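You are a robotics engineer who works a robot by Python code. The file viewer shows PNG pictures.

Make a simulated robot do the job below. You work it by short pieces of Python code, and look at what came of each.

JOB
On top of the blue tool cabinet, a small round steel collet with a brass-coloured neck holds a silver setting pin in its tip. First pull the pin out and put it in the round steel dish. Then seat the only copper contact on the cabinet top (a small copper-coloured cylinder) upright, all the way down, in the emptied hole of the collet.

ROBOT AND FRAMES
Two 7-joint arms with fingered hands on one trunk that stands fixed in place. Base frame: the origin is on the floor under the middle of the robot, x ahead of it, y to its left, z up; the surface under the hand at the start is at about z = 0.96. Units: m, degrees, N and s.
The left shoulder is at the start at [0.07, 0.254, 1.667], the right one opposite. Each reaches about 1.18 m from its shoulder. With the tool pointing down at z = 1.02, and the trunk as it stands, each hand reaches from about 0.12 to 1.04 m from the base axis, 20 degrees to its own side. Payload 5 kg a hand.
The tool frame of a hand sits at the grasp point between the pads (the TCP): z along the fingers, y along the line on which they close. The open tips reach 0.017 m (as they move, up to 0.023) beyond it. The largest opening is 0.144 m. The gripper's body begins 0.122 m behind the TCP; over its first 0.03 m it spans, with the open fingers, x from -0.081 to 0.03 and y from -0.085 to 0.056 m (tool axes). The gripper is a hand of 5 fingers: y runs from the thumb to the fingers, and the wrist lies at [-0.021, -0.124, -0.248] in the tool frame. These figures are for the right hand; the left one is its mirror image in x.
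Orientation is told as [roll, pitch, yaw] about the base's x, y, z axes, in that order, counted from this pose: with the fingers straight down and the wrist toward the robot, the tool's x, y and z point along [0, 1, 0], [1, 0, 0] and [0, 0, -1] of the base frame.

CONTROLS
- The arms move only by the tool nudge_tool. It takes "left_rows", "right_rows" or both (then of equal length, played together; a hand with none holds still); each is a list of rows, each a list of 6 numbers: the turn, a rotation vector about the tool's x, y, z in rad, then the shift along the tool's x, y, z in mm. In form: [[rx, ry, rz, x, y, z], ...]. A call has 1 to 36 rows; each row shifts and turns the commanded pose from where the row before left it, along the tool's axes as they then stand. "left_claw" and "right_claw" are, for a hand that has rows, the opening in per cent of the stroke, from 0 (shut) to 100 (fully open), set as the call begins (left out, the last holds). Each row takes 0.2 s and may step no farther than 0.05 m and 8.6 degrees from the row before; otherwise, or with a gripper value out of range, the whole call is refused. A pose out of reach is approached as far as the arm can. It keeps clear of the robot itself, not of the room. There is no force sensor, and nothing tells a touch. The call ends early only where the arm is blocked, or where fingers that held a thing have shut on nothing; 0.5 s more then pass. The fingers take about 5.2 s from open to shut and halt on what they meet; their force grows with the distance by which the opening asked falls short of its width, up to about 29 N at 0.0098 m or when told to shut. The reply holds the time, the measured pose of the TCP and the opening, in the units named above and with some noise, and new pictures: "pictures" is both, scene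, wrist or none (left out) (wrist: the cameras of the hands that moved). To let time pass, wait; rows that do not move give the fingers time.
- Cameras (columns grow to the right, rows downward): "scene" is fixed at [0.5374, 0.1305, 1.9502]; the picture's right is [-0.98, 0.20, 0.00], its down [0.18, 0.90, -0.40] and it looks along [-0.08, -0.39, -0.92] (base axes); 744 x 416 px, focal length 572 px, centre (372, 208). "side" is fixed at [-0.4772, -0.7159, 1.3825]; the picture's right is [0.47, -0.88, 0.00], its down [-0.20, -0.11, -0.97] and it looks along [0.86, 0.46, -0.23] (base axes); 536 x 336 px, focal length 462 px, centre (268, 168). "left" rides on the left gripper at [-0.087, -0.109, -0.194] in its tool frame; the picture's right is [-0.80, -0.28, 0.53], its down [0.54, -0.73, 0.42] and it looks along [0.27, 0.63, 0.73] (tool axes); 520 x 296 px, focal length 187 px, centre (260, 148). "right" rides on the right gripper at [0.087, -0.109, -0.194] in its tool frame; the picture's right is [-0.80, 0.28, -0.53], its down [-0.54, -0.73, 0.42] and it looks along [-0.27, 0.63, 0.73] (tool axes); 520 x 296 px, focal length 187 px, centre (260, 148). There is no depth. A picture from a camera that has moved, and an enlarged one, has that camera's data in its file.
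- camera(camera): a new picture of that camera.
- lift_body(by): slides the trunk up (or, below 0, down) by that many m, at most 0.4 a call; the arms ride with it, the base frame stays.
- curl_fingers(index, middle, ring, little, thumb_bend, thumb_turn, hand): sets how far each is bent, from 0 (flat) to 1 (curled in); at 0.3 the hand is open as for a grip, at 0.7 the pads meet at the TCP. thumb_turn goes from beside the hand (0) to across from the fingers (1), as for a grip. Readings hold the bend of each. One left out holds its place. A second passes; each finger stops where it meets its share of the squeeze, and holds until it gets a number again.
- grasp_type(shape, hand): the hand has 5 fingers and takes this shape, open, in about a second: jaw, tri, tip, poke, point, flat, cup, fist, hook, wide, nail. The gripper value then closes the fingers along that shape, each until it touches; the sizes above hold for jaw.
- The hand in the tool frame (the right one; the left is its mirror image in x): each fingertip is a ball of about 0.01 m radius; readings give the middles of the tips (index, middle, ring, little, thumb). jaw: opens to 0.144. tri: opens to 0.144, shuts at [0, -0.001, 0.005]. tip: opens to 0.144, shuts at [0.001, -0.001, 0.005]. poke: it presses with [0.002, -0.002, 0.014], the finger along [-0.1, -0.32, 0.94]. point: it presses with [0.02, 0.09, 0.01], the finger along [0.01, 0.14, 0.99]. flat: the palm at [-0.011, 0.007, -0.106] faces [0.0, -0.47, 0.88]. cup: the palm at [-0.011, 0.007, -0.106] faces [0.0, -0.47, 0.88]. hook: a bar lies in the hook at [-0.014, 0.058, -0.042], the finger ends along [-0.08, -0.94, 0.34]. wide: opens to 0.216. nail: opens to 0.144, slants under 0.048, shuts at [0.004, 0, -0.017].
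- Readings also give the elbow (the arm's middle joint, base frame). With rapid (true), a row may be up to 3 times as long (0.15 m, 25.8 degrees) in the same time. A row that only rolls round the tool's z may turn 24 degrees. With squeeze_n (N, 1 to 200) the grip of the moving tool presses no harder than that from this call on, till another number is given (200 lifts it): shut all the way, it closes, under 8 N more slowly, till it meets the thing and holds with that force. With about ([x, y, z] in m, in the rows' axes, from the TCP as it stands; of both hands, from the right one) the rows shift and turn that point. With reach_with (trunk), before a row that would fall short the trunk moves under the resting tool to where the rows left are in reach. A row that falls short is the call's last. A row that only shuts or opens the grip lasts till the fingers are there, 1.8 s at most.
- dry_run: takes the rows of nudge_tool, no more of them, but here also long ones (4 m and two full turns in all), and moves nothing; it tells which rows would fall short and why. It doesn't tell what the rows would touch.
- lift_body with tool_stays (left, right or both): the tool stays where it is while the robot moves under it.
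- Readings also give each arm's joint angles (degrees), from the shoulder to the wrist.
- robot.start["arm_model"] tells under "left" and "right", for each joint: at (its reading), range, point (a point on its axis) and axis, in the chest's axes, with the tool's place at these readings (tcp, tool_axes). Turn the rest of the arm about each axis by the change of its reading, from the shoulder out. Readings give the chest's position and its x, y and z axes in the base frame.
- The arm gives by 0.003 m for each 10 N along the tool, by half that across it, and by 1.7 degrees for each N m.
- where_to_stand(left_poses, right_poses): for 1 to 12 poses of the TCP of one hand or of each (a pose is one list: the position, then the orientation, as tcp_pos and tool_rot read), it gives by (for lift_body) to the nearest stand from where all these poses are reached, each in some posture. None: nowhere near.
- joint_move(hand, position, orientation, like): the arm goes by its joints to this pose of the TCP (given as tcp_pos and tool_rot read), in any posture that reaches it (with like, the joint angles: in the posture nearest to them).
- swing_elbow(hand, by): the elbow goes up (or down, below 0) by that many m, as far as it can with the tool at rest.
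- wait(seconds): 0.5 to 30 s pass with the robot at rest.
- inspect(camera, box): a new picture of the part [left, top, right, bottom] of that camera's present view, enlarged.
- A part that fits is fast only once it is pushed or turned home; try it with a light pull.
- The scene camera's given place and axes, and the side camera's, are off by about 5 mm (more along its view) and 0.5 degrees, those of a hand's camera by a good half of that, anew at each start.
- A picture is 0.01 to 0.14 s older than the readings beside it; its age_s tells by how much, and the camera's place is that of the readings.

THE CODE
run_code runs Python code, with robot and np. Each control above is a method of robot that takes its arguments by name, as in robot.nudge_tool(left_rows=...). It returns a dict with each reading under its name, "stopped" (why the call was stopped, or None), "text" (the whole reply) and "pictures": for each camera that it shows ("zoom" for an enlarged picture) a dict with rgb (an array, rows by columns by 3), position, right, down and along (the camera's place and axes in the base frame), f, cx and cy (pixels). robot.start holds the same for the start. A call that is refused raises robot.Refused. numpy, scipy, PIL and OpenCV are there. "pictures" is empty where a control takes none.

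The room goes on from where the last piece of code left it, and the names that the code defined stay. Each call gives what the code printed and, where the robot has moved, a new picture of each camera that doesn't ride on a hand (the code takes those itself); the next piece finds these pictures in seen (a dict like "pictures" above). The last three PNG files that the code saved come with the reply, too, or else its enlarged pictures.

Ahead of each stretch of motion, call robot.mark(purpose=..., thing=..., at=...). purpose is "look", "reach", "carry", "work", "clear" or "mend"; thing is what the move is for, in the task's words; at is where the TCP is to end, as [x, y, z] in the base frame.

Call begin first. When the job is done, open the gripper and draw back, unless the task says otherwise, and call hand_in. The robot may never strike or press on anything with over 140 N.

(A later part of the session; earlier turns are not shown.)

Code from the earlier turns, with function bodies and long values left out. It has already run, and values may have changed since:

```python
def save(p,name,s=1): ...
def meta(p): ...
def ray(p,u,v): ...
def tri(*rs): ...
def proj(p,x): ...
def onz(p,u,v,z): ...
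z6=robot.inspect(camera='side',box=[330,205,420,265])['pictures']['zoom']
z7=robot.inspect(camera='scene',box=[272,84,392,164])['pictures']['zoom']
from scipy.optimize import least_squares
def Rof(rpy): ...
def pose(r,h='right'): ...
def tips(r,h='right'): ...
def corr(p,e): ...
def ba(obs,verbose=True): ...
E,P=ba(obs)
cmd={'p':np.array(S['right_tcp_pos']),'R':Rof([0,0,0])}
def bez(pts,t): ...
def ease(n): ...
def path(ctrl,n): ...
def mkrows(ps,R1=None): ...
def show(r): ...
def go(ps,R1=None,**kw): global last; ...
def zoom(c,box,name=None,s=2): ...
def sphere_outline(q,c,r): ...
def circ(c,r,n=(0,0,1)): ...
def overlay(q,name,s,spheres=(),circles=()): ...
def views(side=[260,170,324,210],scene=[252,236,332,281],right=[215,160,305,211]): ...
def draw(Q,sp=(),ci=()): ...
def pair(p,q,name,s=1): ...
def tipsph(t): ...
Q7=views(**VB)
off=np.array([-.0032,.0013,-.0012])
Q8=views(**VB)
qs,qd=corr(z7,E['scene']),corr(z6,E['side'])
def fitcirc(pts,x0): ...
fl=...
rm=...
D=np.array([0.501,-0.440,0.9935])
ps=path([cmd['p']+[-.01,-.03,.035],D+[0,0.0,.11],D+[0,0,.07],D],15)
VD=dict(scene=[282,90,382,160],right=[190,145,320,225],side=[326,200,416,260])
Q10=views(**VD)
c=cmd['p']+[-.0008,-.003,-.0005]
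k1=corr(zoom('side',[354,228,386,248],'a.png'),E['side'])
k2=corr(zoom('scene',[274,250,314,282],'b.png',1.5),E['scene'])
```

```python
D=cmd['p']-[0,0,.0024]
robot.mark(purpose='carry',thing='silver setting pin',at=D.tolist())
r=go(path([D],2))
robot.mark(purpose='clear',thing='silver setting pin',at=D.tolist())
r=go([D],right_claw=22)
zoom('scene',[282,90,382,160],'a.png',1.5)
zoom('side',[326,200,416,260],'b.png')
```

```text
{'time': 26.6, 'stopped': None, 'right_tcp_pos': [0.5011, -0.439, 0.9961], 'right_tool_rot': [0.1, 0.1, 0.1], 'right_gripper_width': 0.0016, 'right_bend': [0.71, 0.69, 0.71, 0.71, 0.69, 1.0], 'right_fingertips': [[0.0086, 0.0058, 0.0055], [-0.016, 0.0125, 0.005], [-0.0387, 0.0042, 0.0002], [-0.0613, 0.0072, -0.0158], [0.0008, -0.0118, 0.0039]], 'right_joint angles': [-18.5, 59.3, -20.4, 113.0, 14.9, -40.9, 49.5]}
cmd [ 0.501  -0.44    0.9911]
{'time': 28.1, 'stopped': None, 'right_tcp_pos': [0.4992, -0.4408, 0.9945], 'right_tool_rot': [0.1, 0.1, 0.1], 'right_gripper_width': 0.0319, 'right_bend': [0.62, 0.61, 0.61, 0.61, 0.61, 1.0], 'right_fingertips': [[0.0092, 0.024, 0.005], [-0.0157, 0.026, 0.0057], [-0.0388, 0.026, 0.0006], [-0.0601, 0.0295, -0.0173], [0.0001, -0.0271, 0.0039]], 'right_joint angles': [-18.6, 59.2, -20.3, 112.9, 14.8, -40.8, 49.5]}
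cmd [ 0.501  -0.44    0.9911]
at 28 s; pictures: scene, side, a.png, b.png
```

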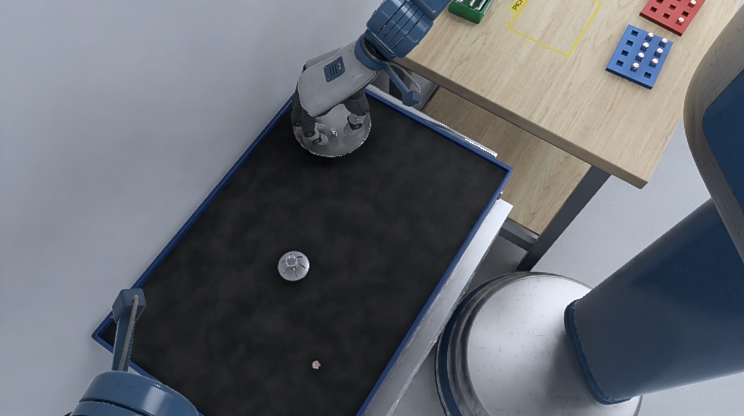

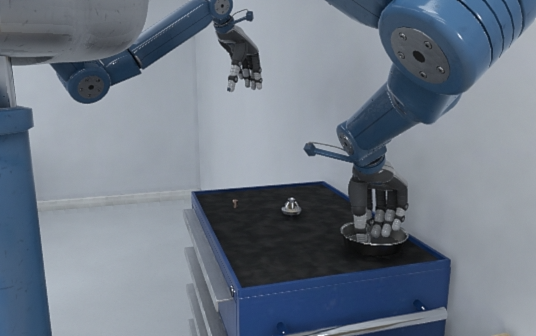

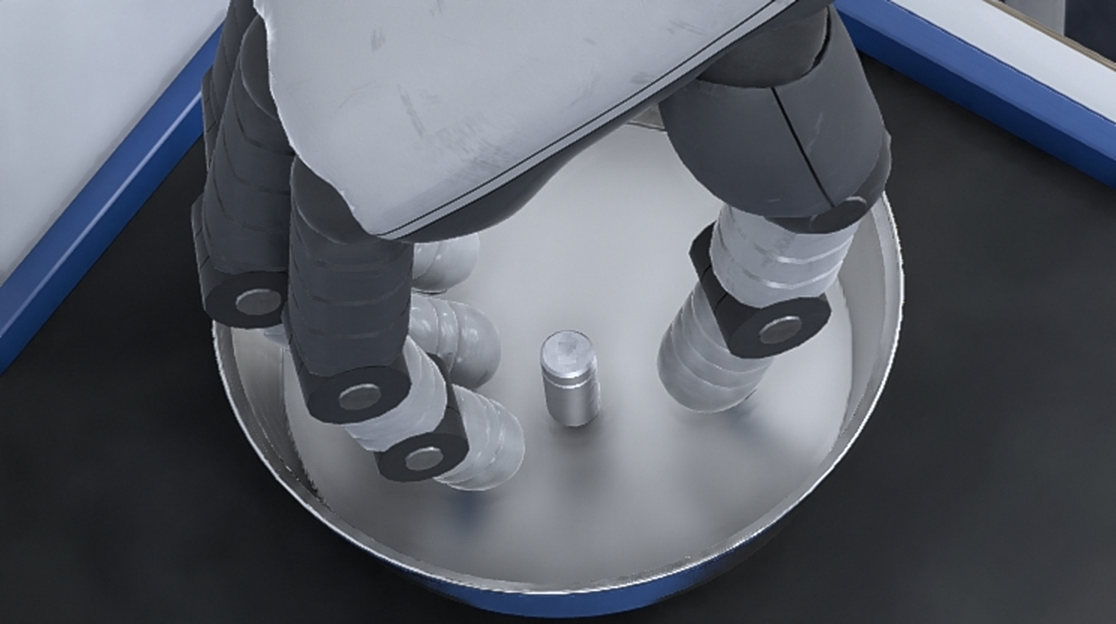

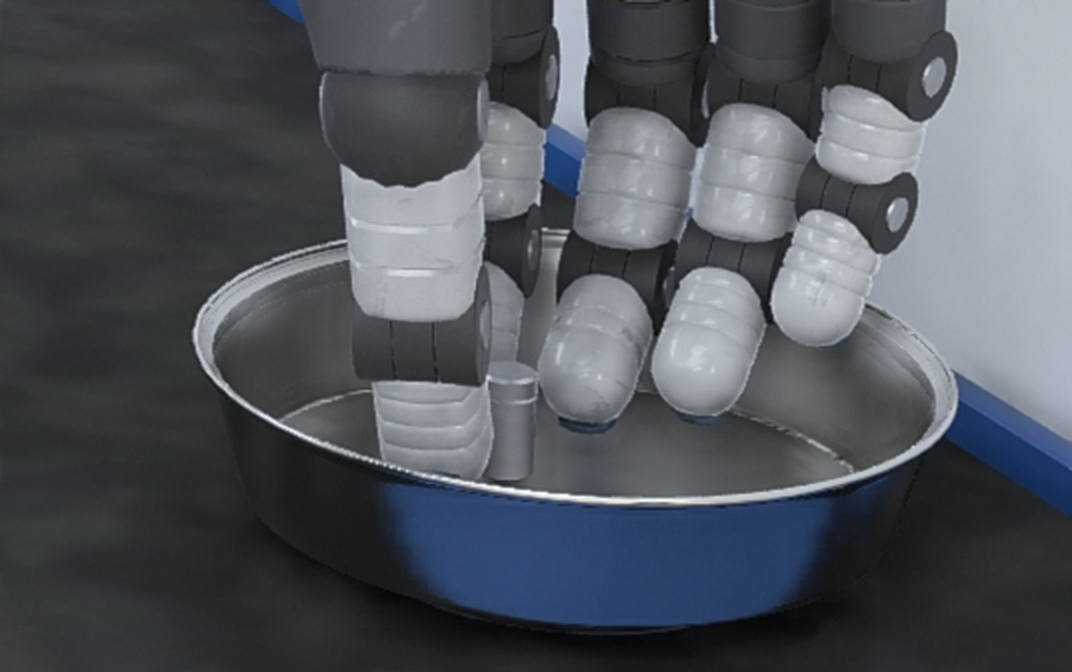

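```python
C=P['con']+np.array([0.0005,0.0040,0.0005])
robot.mark(purpose='reach',thing='copper contact',at=C.tolist())
ps=path([cmd['p']+[0,0,.07],cmd['p']+[0,0,.13],C+[0,0,.13],C+[0,0,.07],C+[0,0,.006]],19)
print(np.array(ps));print(robot.dry_run(right_rows=mkrows(ps)[0])['text'])
r=go(ps,right_claw=22)
VC=dict(scene=[270,335,350,390],right=[215,160,305,212],side=[206,180,266,218])
Q11=views(**VC);t11=tips(last);print(t11+off)
draw(Q11,tipsph(t11),[(P['con'],.006,'yellow'),(P['conb'],.006,'yellow')])
```

```text
[[ 0.501  -0.44    0.9954]
 [ 0.5011 -0.4395  1.0078]
 [ 0.5021 -0.4356  1.0267]
 [ 0.5056 -0.4217  1.0475]
 [ 0.5118 -0.3968  1.0642]
 [ 0.5198 -0.3648  1.0759]
 [ 0.529  -0.3285  1.0837]
 [ 0.5388 -0.2893  1.0883]
 [ 0.549  -0.2486  1.0902]
 [ 0.5593 -0.2073  1.0895]
 [ 0.5695 -0.1666  1.0863]
 [ 0.5793 -0.1276  1.0805]
 [ 0.5884 -0.0915  1.072 ]
 [ 0.5963 -0.0596  1.06  ]
 [ 0.6027 -0.0343  1.0438]
 [ 0.6065 -0.0192  1.0238]
 [ 0.6077 -0.0145  1.0051]
 [ 0.6078 -0.0139  0.9928]
 [ 0.6078 -0.0139  0.9885]]
every row is in reach
right fingertips at the last pose, as now bent (base frame): [[0.63, -0.005, 0.986], [0.631, -0.03, 0.985], [0.631, -0.053, 0.991], [0.634, -0.074, 1.008], [0.578, -0.014, 0.987]]
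{'time': 33.0, 'stopped': None, 'right_tcp_pos': [0.6074, -0.0139, 0.9935], 'right_tool_rot': [0.0, 0.1, 0.1], 'right_gripper_width': 0.0325, 'right_bend': [0.62, 0.61, 0.61, 0.61, 0.61, 1.0], 'right_fingertips': [[0.0092, 0.024, 0.005], [-0.0157, 0.026, 0.0057], [-0.0399, 0.0266, 0.0002], [-0.0601, 0.0295, -0.0173], [0.0001, -0.0271, 0.0039]], 'right_joint angles': [11.3, 15.5, -47.3, 101.4, -9.5, -72.9, 51.3]}
cmd [ 0.6078 -0.0139  0.9885]
[[ 0.6282 -0.0034  0.9873]
 [ 0.6302 -0.0283  0.9866]
 [ 0.6309 -0.0525  0.9921]
 [ 0.6338 -0.0726  1.0095]
 [ 0.5771 -0.0125  0.9884]]
at 33 s; pictures: scene, side, a.png, b.png, c.png
```

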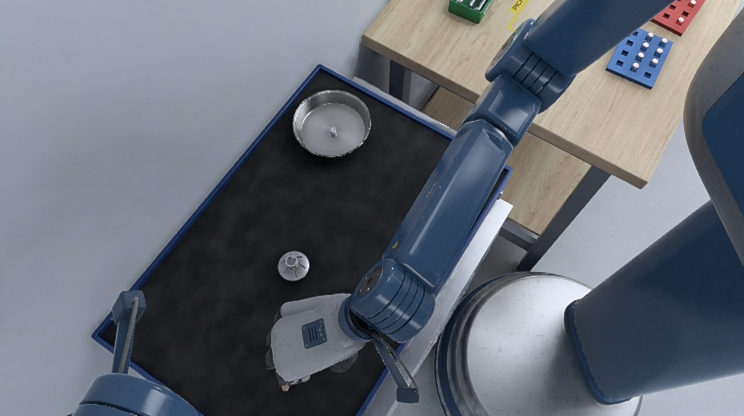

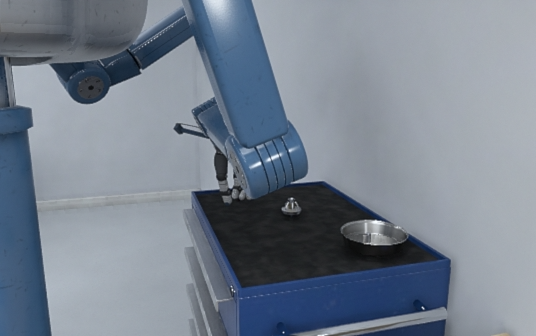

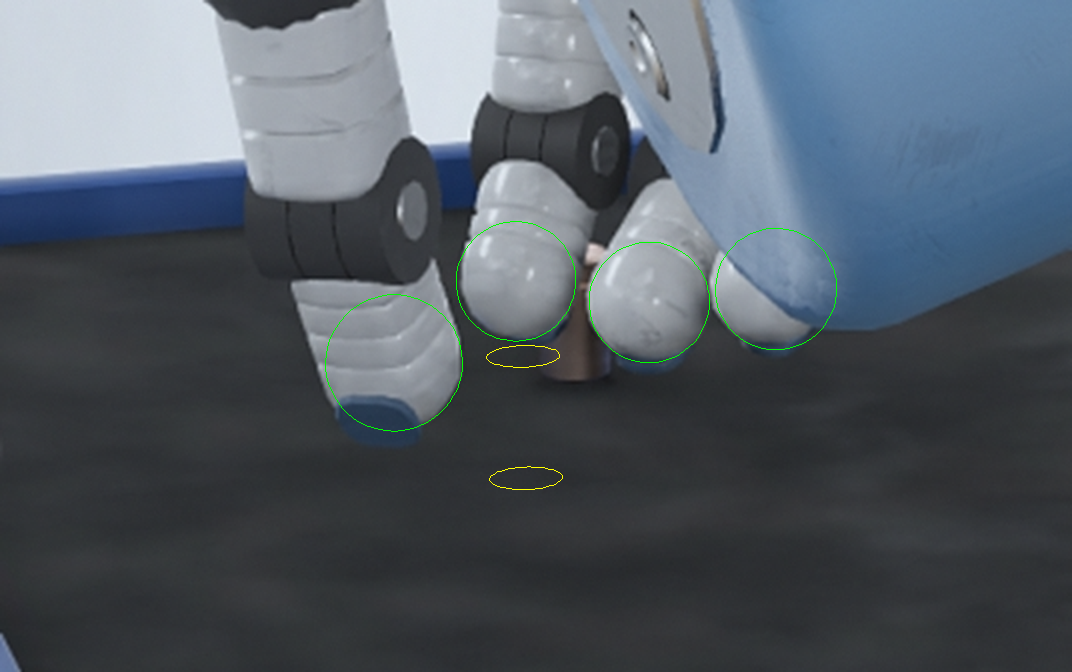

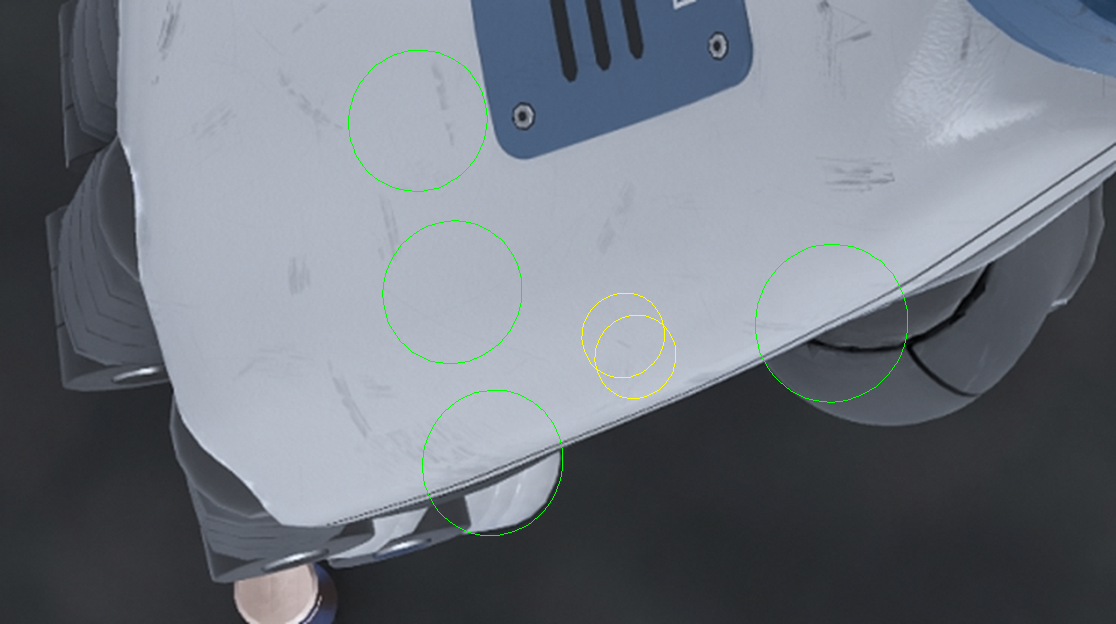

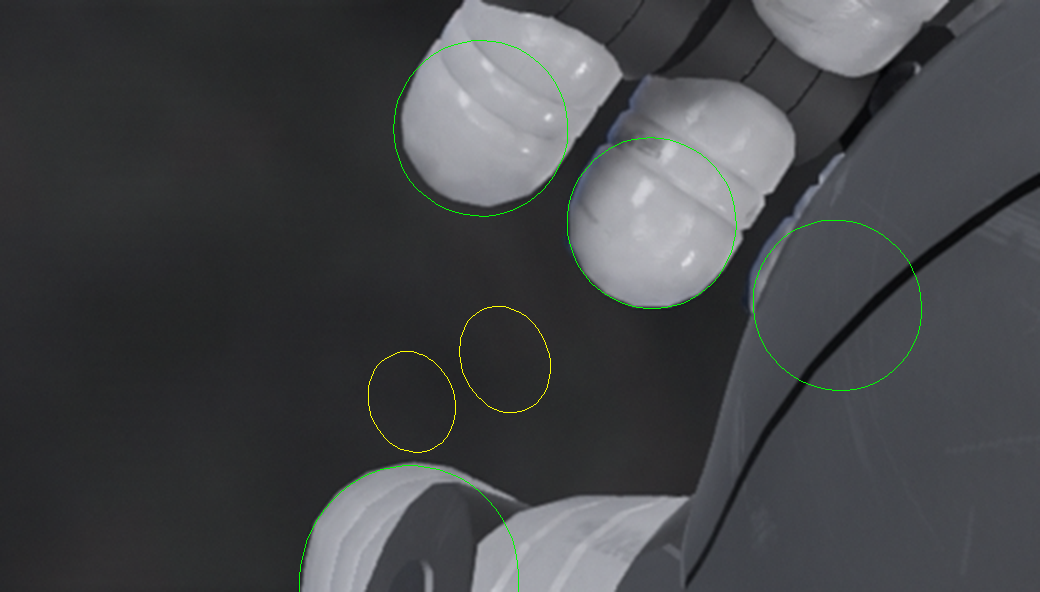

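```python
m1=corr(zoom('scene',[262,371,310,403],'a.png',1.5),E['scene'])
m2=corr(zoom('side',[220,186,258,210]),E['side'])
m3=corr(zoom('right',[210,115,310,172]),E['right'])
save({'rgb':np.vstack([m2['rgb'][:,:520],m3['rgb']])},'b.png',2)
b1=zoom('scene',[274,250,314,282]);pair(k2,b1,'c.png',1)
print(onz(Q11[1],277/1.5,597/1.5,.982),onz(Q11[0],576/2,370/2,.9609))
```

```text
[0.6618 0.008  0.982 ] [0.6619 0.0065 0.9609]
at 33 s; pictures: a.png, b.png, c.png
```

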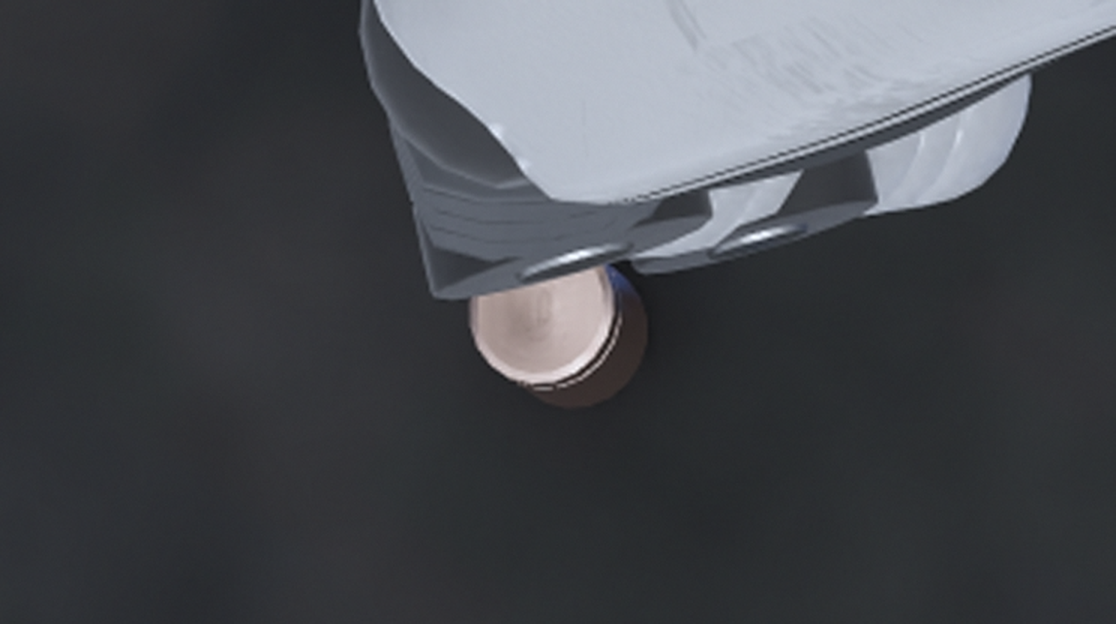

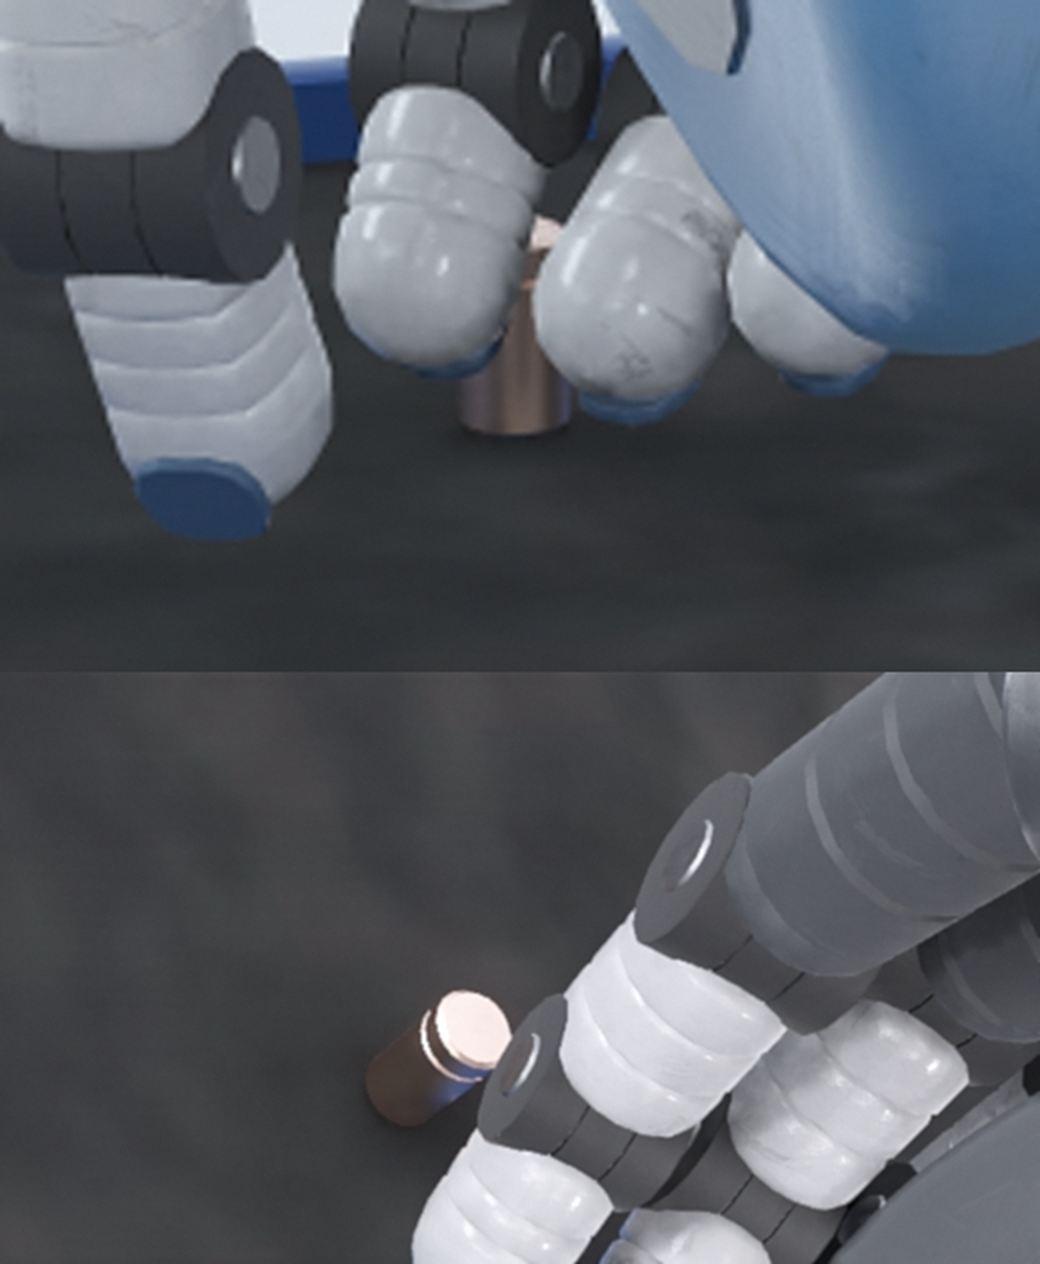

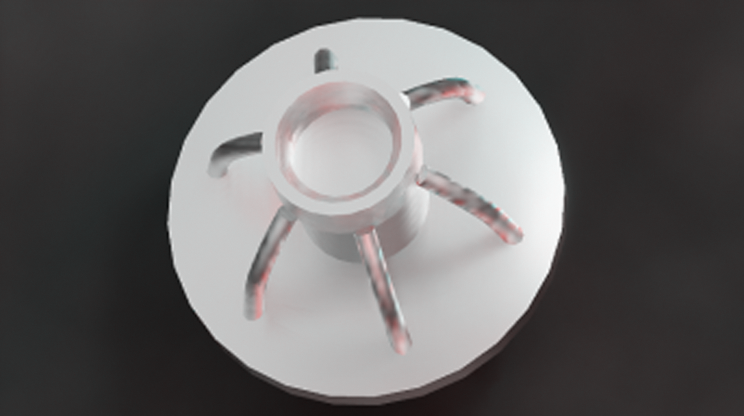

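```python
con=onz(m1,544/1.5,313/1.5,.982);conb=onz(m1,576/1.5,336/1.5,.9609);print(con,conb)
print(tri(ray(m1,576/1.5,336/1.5),ray(m2,516/2,419/2)),tri(ray(m1,544/1.5,313/1.5),ray(m3,473/2,(1030-672)/2)))
assert np.linalg.norm(con-[.6618,.008,.982])<.001
dr=np.array(last['right_tcp_pos'])-cmd['p']
C=con+[-.001,.0033,.0026]-dr
robot.mark(purpose='reach',thing='copper contact',at=(C+dr).tolist())
ps=path([cmd['p']+[0,0,.035],C+[0,0,.045],C+[0,0,.003]],9);print(np.array(ps))
r=go(ps)
VC=dict(scene=[245,355,325,410],right=[215,160,305,212],side=[206,176,266,214])
Q12=views(**VC);t12=tips(last);print(t12+off)
draw(Q12,tipsph(t12),[(con,.006,'yellow'),(conb,.006,'yellow')])
```

```text
[0.6616 0.0071 0.982 ] [0.6619 0.0068 0.9609]
(array([0.662 , 0.0067, 0.9607]), [np.float64(0.00017926524958151297), np.float64(0.00017926524958154175)]) (array([0.6616, 0.0075, 0.9823]), [np.float64(0.0002927811742866185), np.float64(0.0002927811742866637)])
[[ 0.6079 -0.0138  0.9917]
 [ 0.61   -0.0129  0.9998]
 [ 0.6171 -0.0097  1.0091]
 [ 0.6293 -0.004   1.0142]
 [ 0.6431  0.0022  1.0126]
 [ 0.654   0.0072  1.0047]
 [ 0.6594  0.0097  0.9941]
 [ 0.6609  0.0104  0.9858]
 [ 0.661   0.0104  0.9826]]
{'time': 35.2, 'stopped': None, 'right_tcp_pos': [0.6578, 0.011, 0.9842], 'right_tool_rot': [0.0, 0.2, 0.1], 'right_gripper_width': 0.0325, 'right_bend': [0.62, 0.61, 0.61, 0.61, 0.61, 1.0], 'right_fingertips': [[0.0092, 0.024, 0.005], [-0.0157, 0.026, 0.0057], [-0.0399, 0.0266, 0.0002], [-0.0601, 0.0295, -0.0173], [0.0001, -0.0271, 0.0039]], 'right_joint angles': [16.7, 11.5, -47.8, 92.4, -8.0, -70.5, 51.0]}
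cmd [0.661  0.0104 0.9826]
[[ 0.6786  0.0215  0.9779]
 [ 0.6806 -0.0034  0.9772]
 [ 0.6813 -0.0276  0.9827]
 [ 0.6843 -0.0477  1.0002]
 [ 0.6275  0.0124  0.9792]]
at 35 s; pictures: scene, side, a.png, b.png, c.png
```

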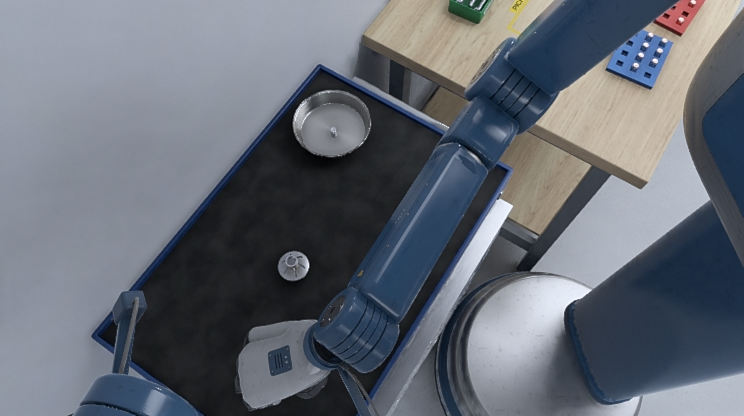

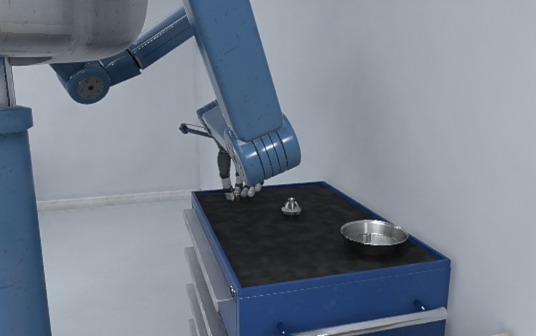

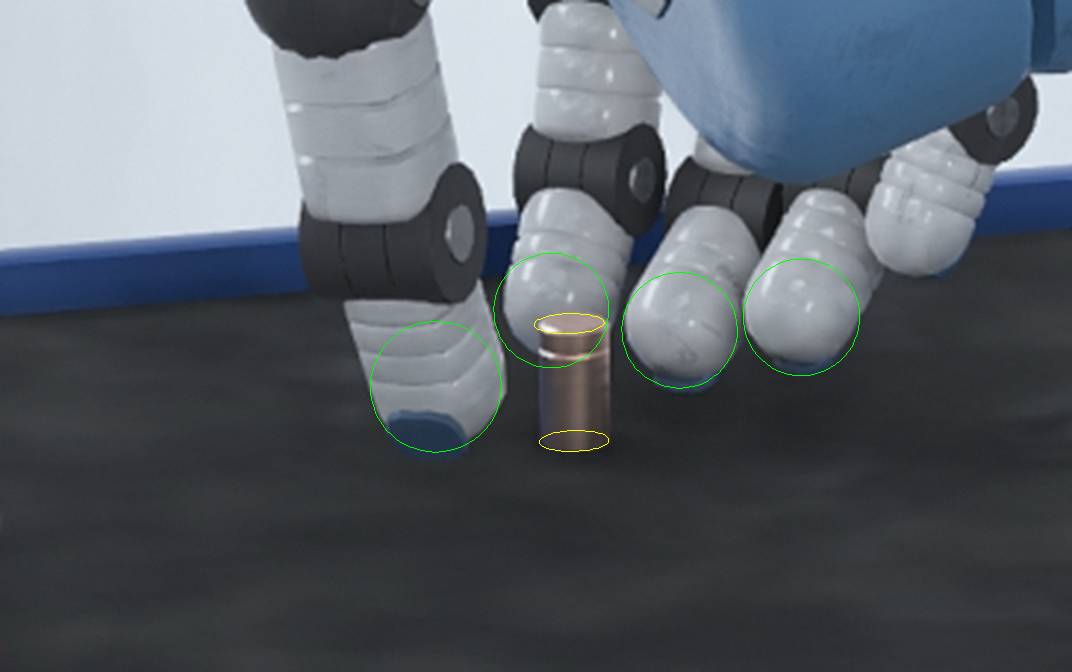

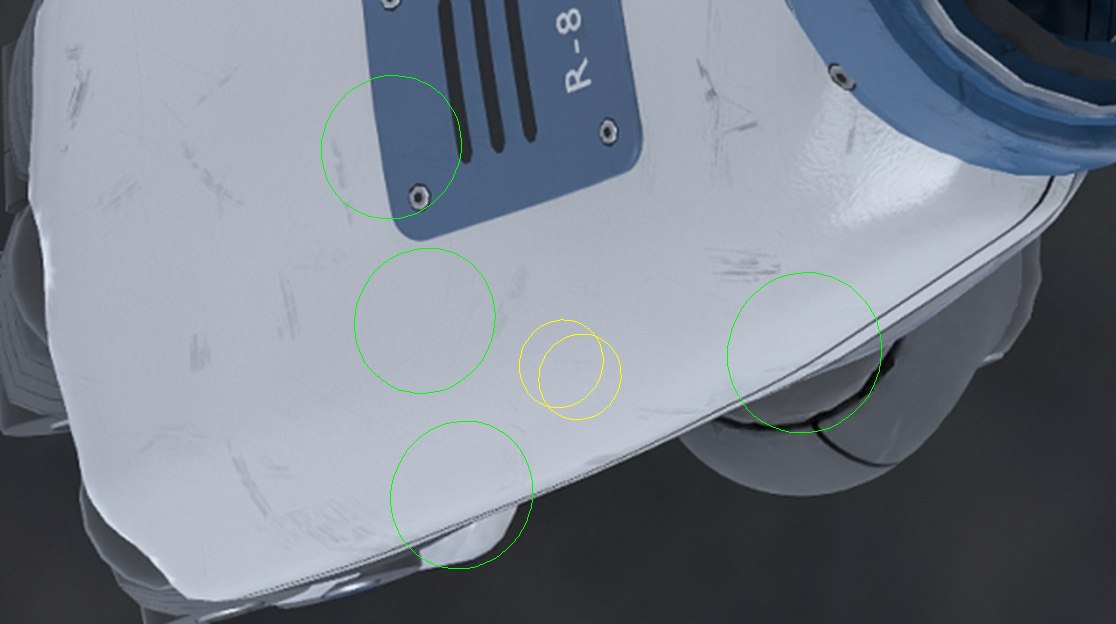

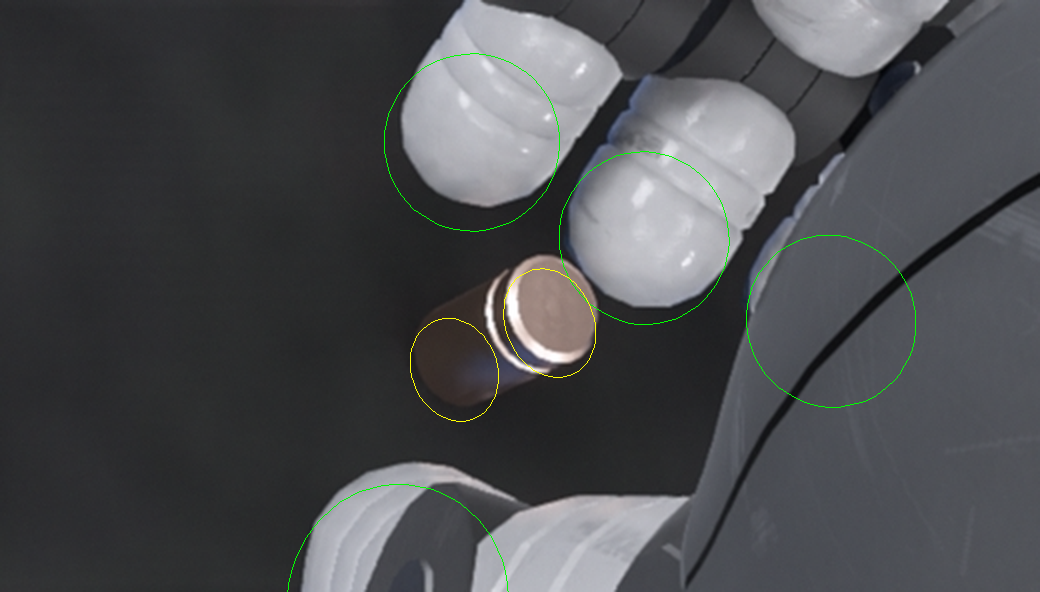

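```python
C=cmd['p']+[.0031,.0003,-.0006]
robot.mark(purpose='reach',thing='copper contact',at=(np.array(last['right_tcp_pos'])+[.0031,.0003,-.0006]).tolist())
r=go(path([C],2),right_claw=9,squeeze_n=5)
Q13=views(**VC);t13=tips(last);print(t13+off)
draw(Q13,tipsph(t13),[(con,.006,'yellow'),(conb,.006,'yellow')])
pair(Q7[2],Q13[2],'b.png',2)
```

```text
{'time': 36.1, 'stopped': None, 'right_tcp_pos': [0.6608, 0.0106, 0.9833], 'right_tool_rot': [0.0, 0.2, 0.1], 'right_gripper_width': 0.0172, 'right_bend': [0.66, 0.66, 0.66, 0.66, 0.64, 1.0], 'right_fingertips': [[0.0087, 0.017, 0.005], [-0.0165, 0.0167, 0.006], [-0.0391, 0.0185, 0.0008], [-0.0607, 0.0199, -0.017], [0.0004, -0.0202, 0.0044]], 'right_joint angles': [17.0, 11.4, -47.7, 91.9, -7.9, -70.2, 50.9]}
cmd [0.6641 0.0107 0.982 ]
[[ 0.6746  0.0206  0.977 ]
 [ 0.6743 -0.0046  0.976 ]
 [ 0.6762 -0.0272  0.9812]
 [ 0.6777 -0.0488  0.999 ]
 [ 0.6374  0.0123  0.9778]]
at 36 s; pictures: scene, side, a.png, c.png, b.png
```

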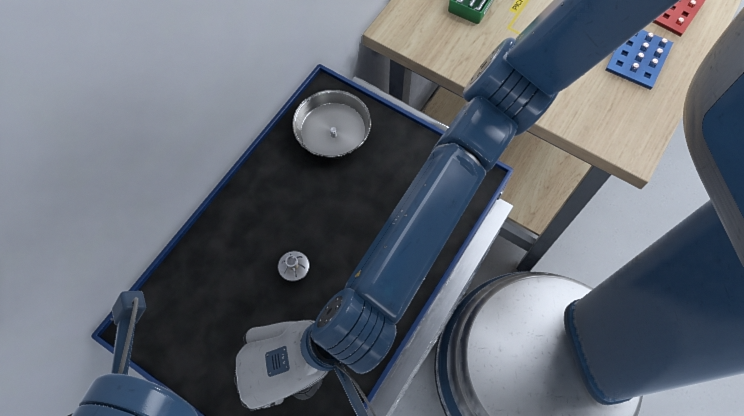

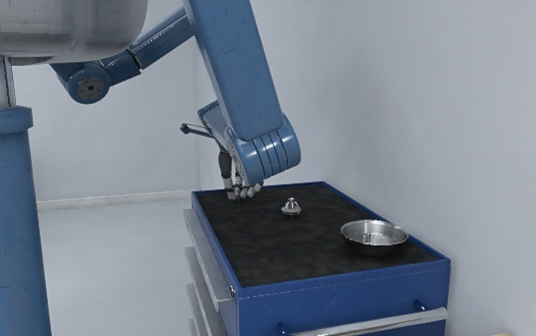

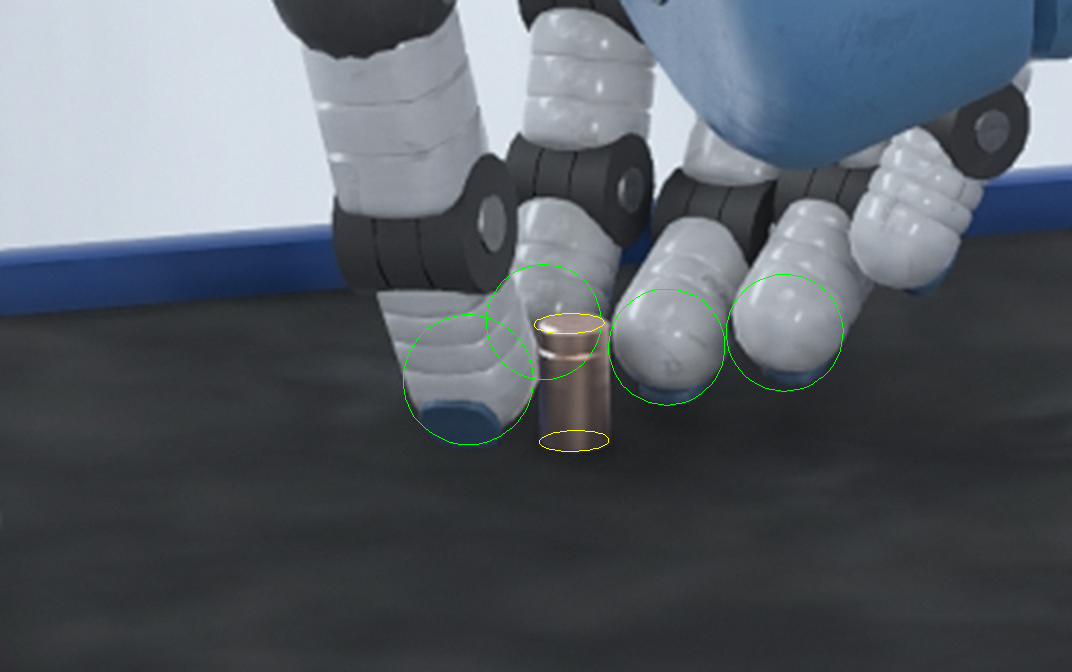

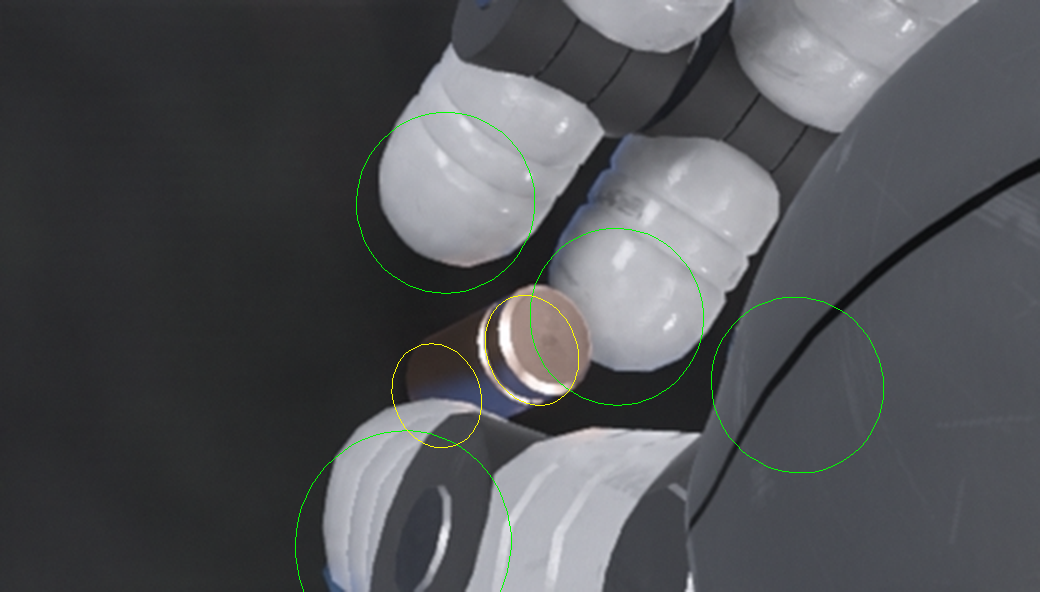

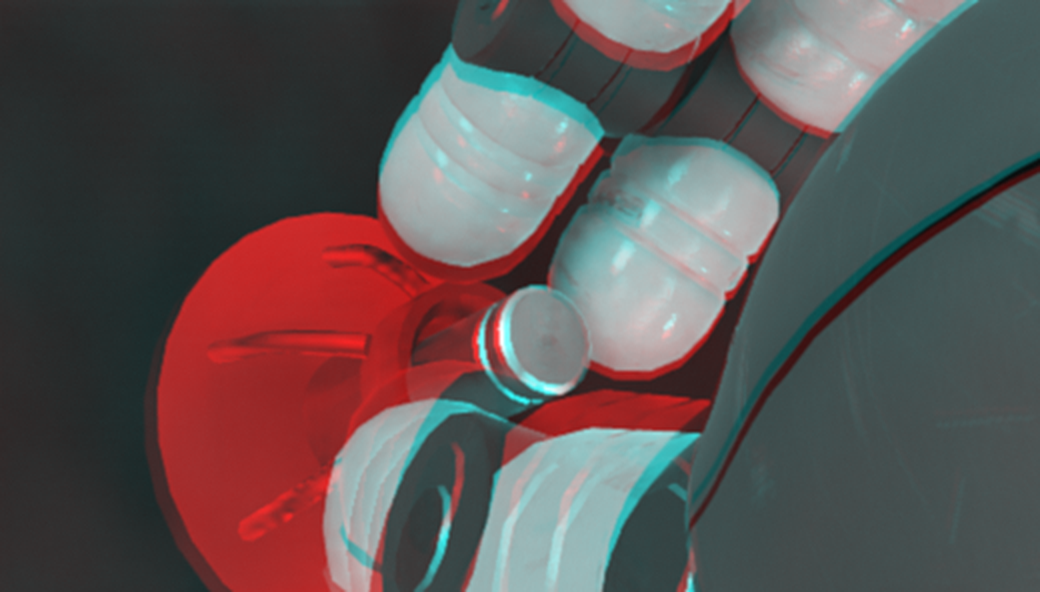

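```python
C=cmd['p']+[-.0003,.0007,0]
r=go([C]*5,right_claw=0,squeeze_n=5)
Q14=views(**VC);t14=tips(last);print(t14+off)
draw(Q14,[],[(con,.006,'yellow'),(conb,.006,'yellow')])
pair(Q8[2],Q14[2],'b.png',2)
```

```text
{'time': 38.3, 'stopped': None, 'right_tcp_pos': [0.6608, 0.011, 0.9834], 'right_tool_rot': [0.0, 0.1, 0.1], 'right_gripper_width': 0.002, 'right_bend': [0.7, 0.7, 0.71, 0.71, 0.69, 1.0], 'right_fingertips': [[0.009, 0.0076, 0.0052], [-0.0158, 0.009, 0.006], [-0.0396, 0.0039, 0.0006], [-0.0603, 0.0069, -0.0176], [0.0011, -0.0135, 0.0043]], 'right_joint angles': [17.0, 11.3, -47.7, 91.8, -8.0, -70.1, 50.9]}
cmd [0.6638 0.0114 0.982 ]
[[ 0.6652  0.0213  0.977 ]
 [ 0.6666 -0.0035  0.9762]
 [ 0.6616 -0.0273  0.9816]
 [ 0.6646 -0.048   0.9998]
 [ 0.6441  0.0134  0.9779]]
at 38 s; pictures: scene, side, a.png, c.png, b.png
```

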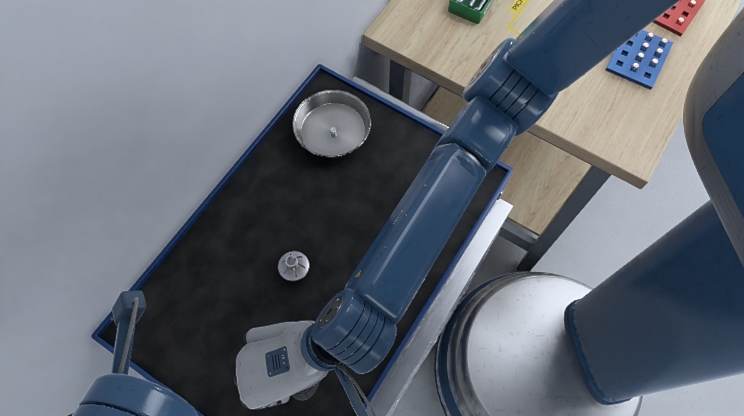

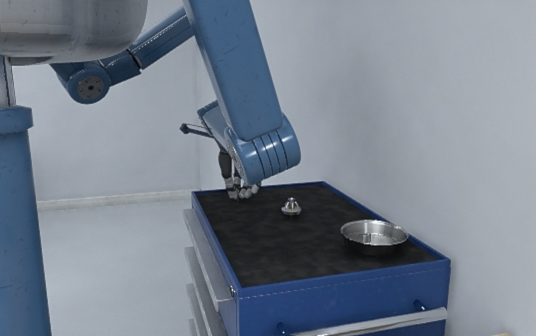

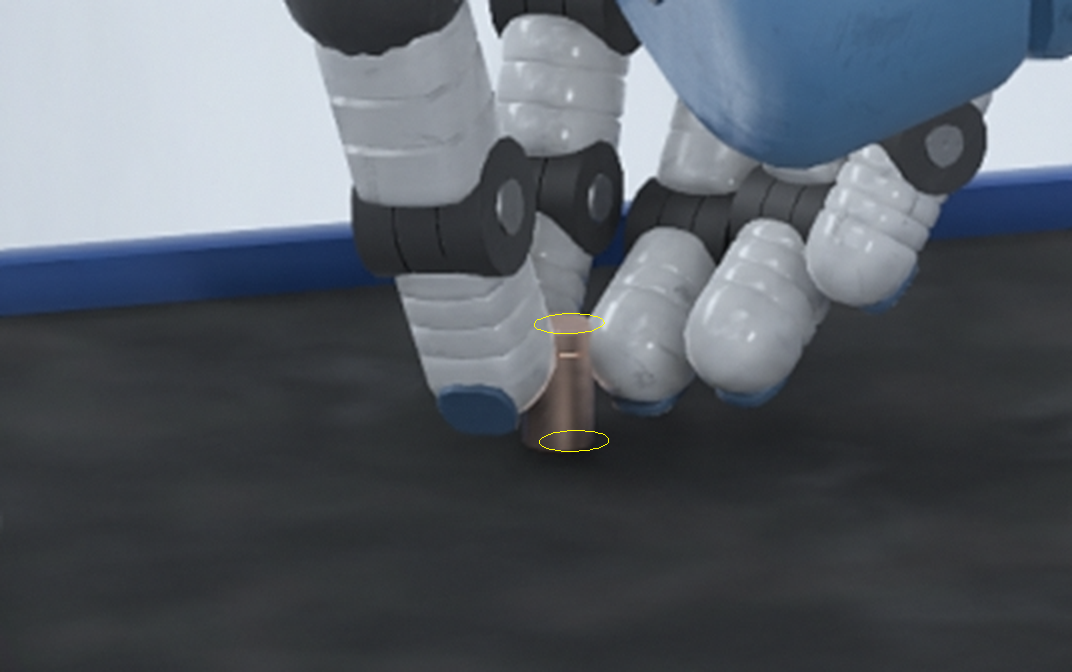

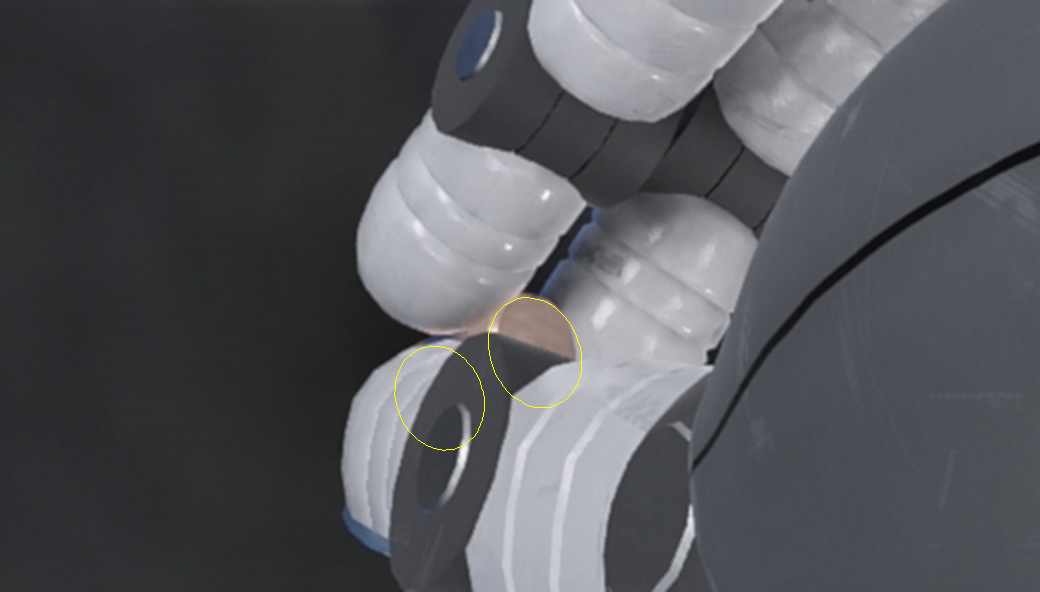

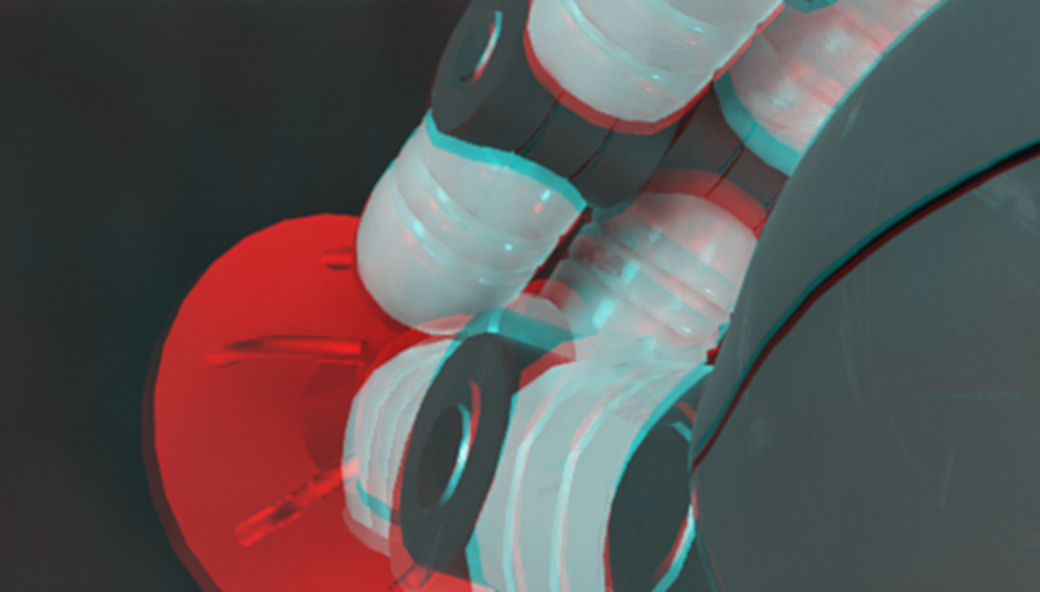

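```python
Hc=np.array([0.6215,-0.1918,1.039])
robot.mark(purpose='carry',thing='copper contact',at=[0.6203,-0.192,1.025])
ps=path([cmd['p']+[0,0,.05],cmd['p']+[0,-.01,.10],Hc+[0,0.01,.06],Hc+[0,0,.025],Hc],15);print(np.array(ps))
r=go(ps)
VE=dict(scene=[270,240,316,272],right=[215,160,305,212],side=[272,182,312,208])
Q15=views(**VE)
draw(Q15,[],[(P['ring'],.0102,'yellow'),(P['disc'],.0268,'yellow')])
```

```text
[[ 0.6638  0.0114  0.9855]
 [ 0.6637  0.0109  0.9953]
 [ 0.6632  0.0081  1.0102]
 [ 0.6616 -0.0005  1.0276]
 [ 0.6584 -0.0164  1.0439]
 [ 0.6539 -0.0378  1.0567]
 [ 0.6486 -0.0625  1.066 ]
 [ 0.643  -0.0886  1.072 ]
 [ 0.6374 -0.1148  1.0748]
 [ 0.632  -0.1396  1.0744]
 [ 0.6274 -0.1618  1.0707]
 [ 0.6238 -0.1794  1.0631]
 [ 0.6219 -0.1894  1.052 ]
 [ 0.6215 -0.1917  1.0425]
 [ 0.6215 -0.1918  1.039 ]]
{'time': 42.3, 'stopped': None, 'right_tcp_pos': [0.6176, -0.1919, 1.0417], 'right_tool_rot': [0.1, 0.1, 0.1], 'right_gripper_width': 0.0019, 'right_bend': [0.7, 0.7, 0.71, 0.71, 0.69, 1.0], 'right_fingertips': [[0.0078, 0.0076, 0.0055], [-0.0158, 0.009, 0.006], [-0.0396, 0.0039, 0.0006], [-0.0606, 0.006, -0.0167], [-0.0006, -0.0134, 0.004]], 'right_joint angles': [8.2, 32.8, -36.6, 112.0, 5.7, -69.7, 45.3]}
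cmd [ 0.6215 -0.1918  1.039 ]
at 42 s; pictures: scene, side, a.png, b.png, c.png
```

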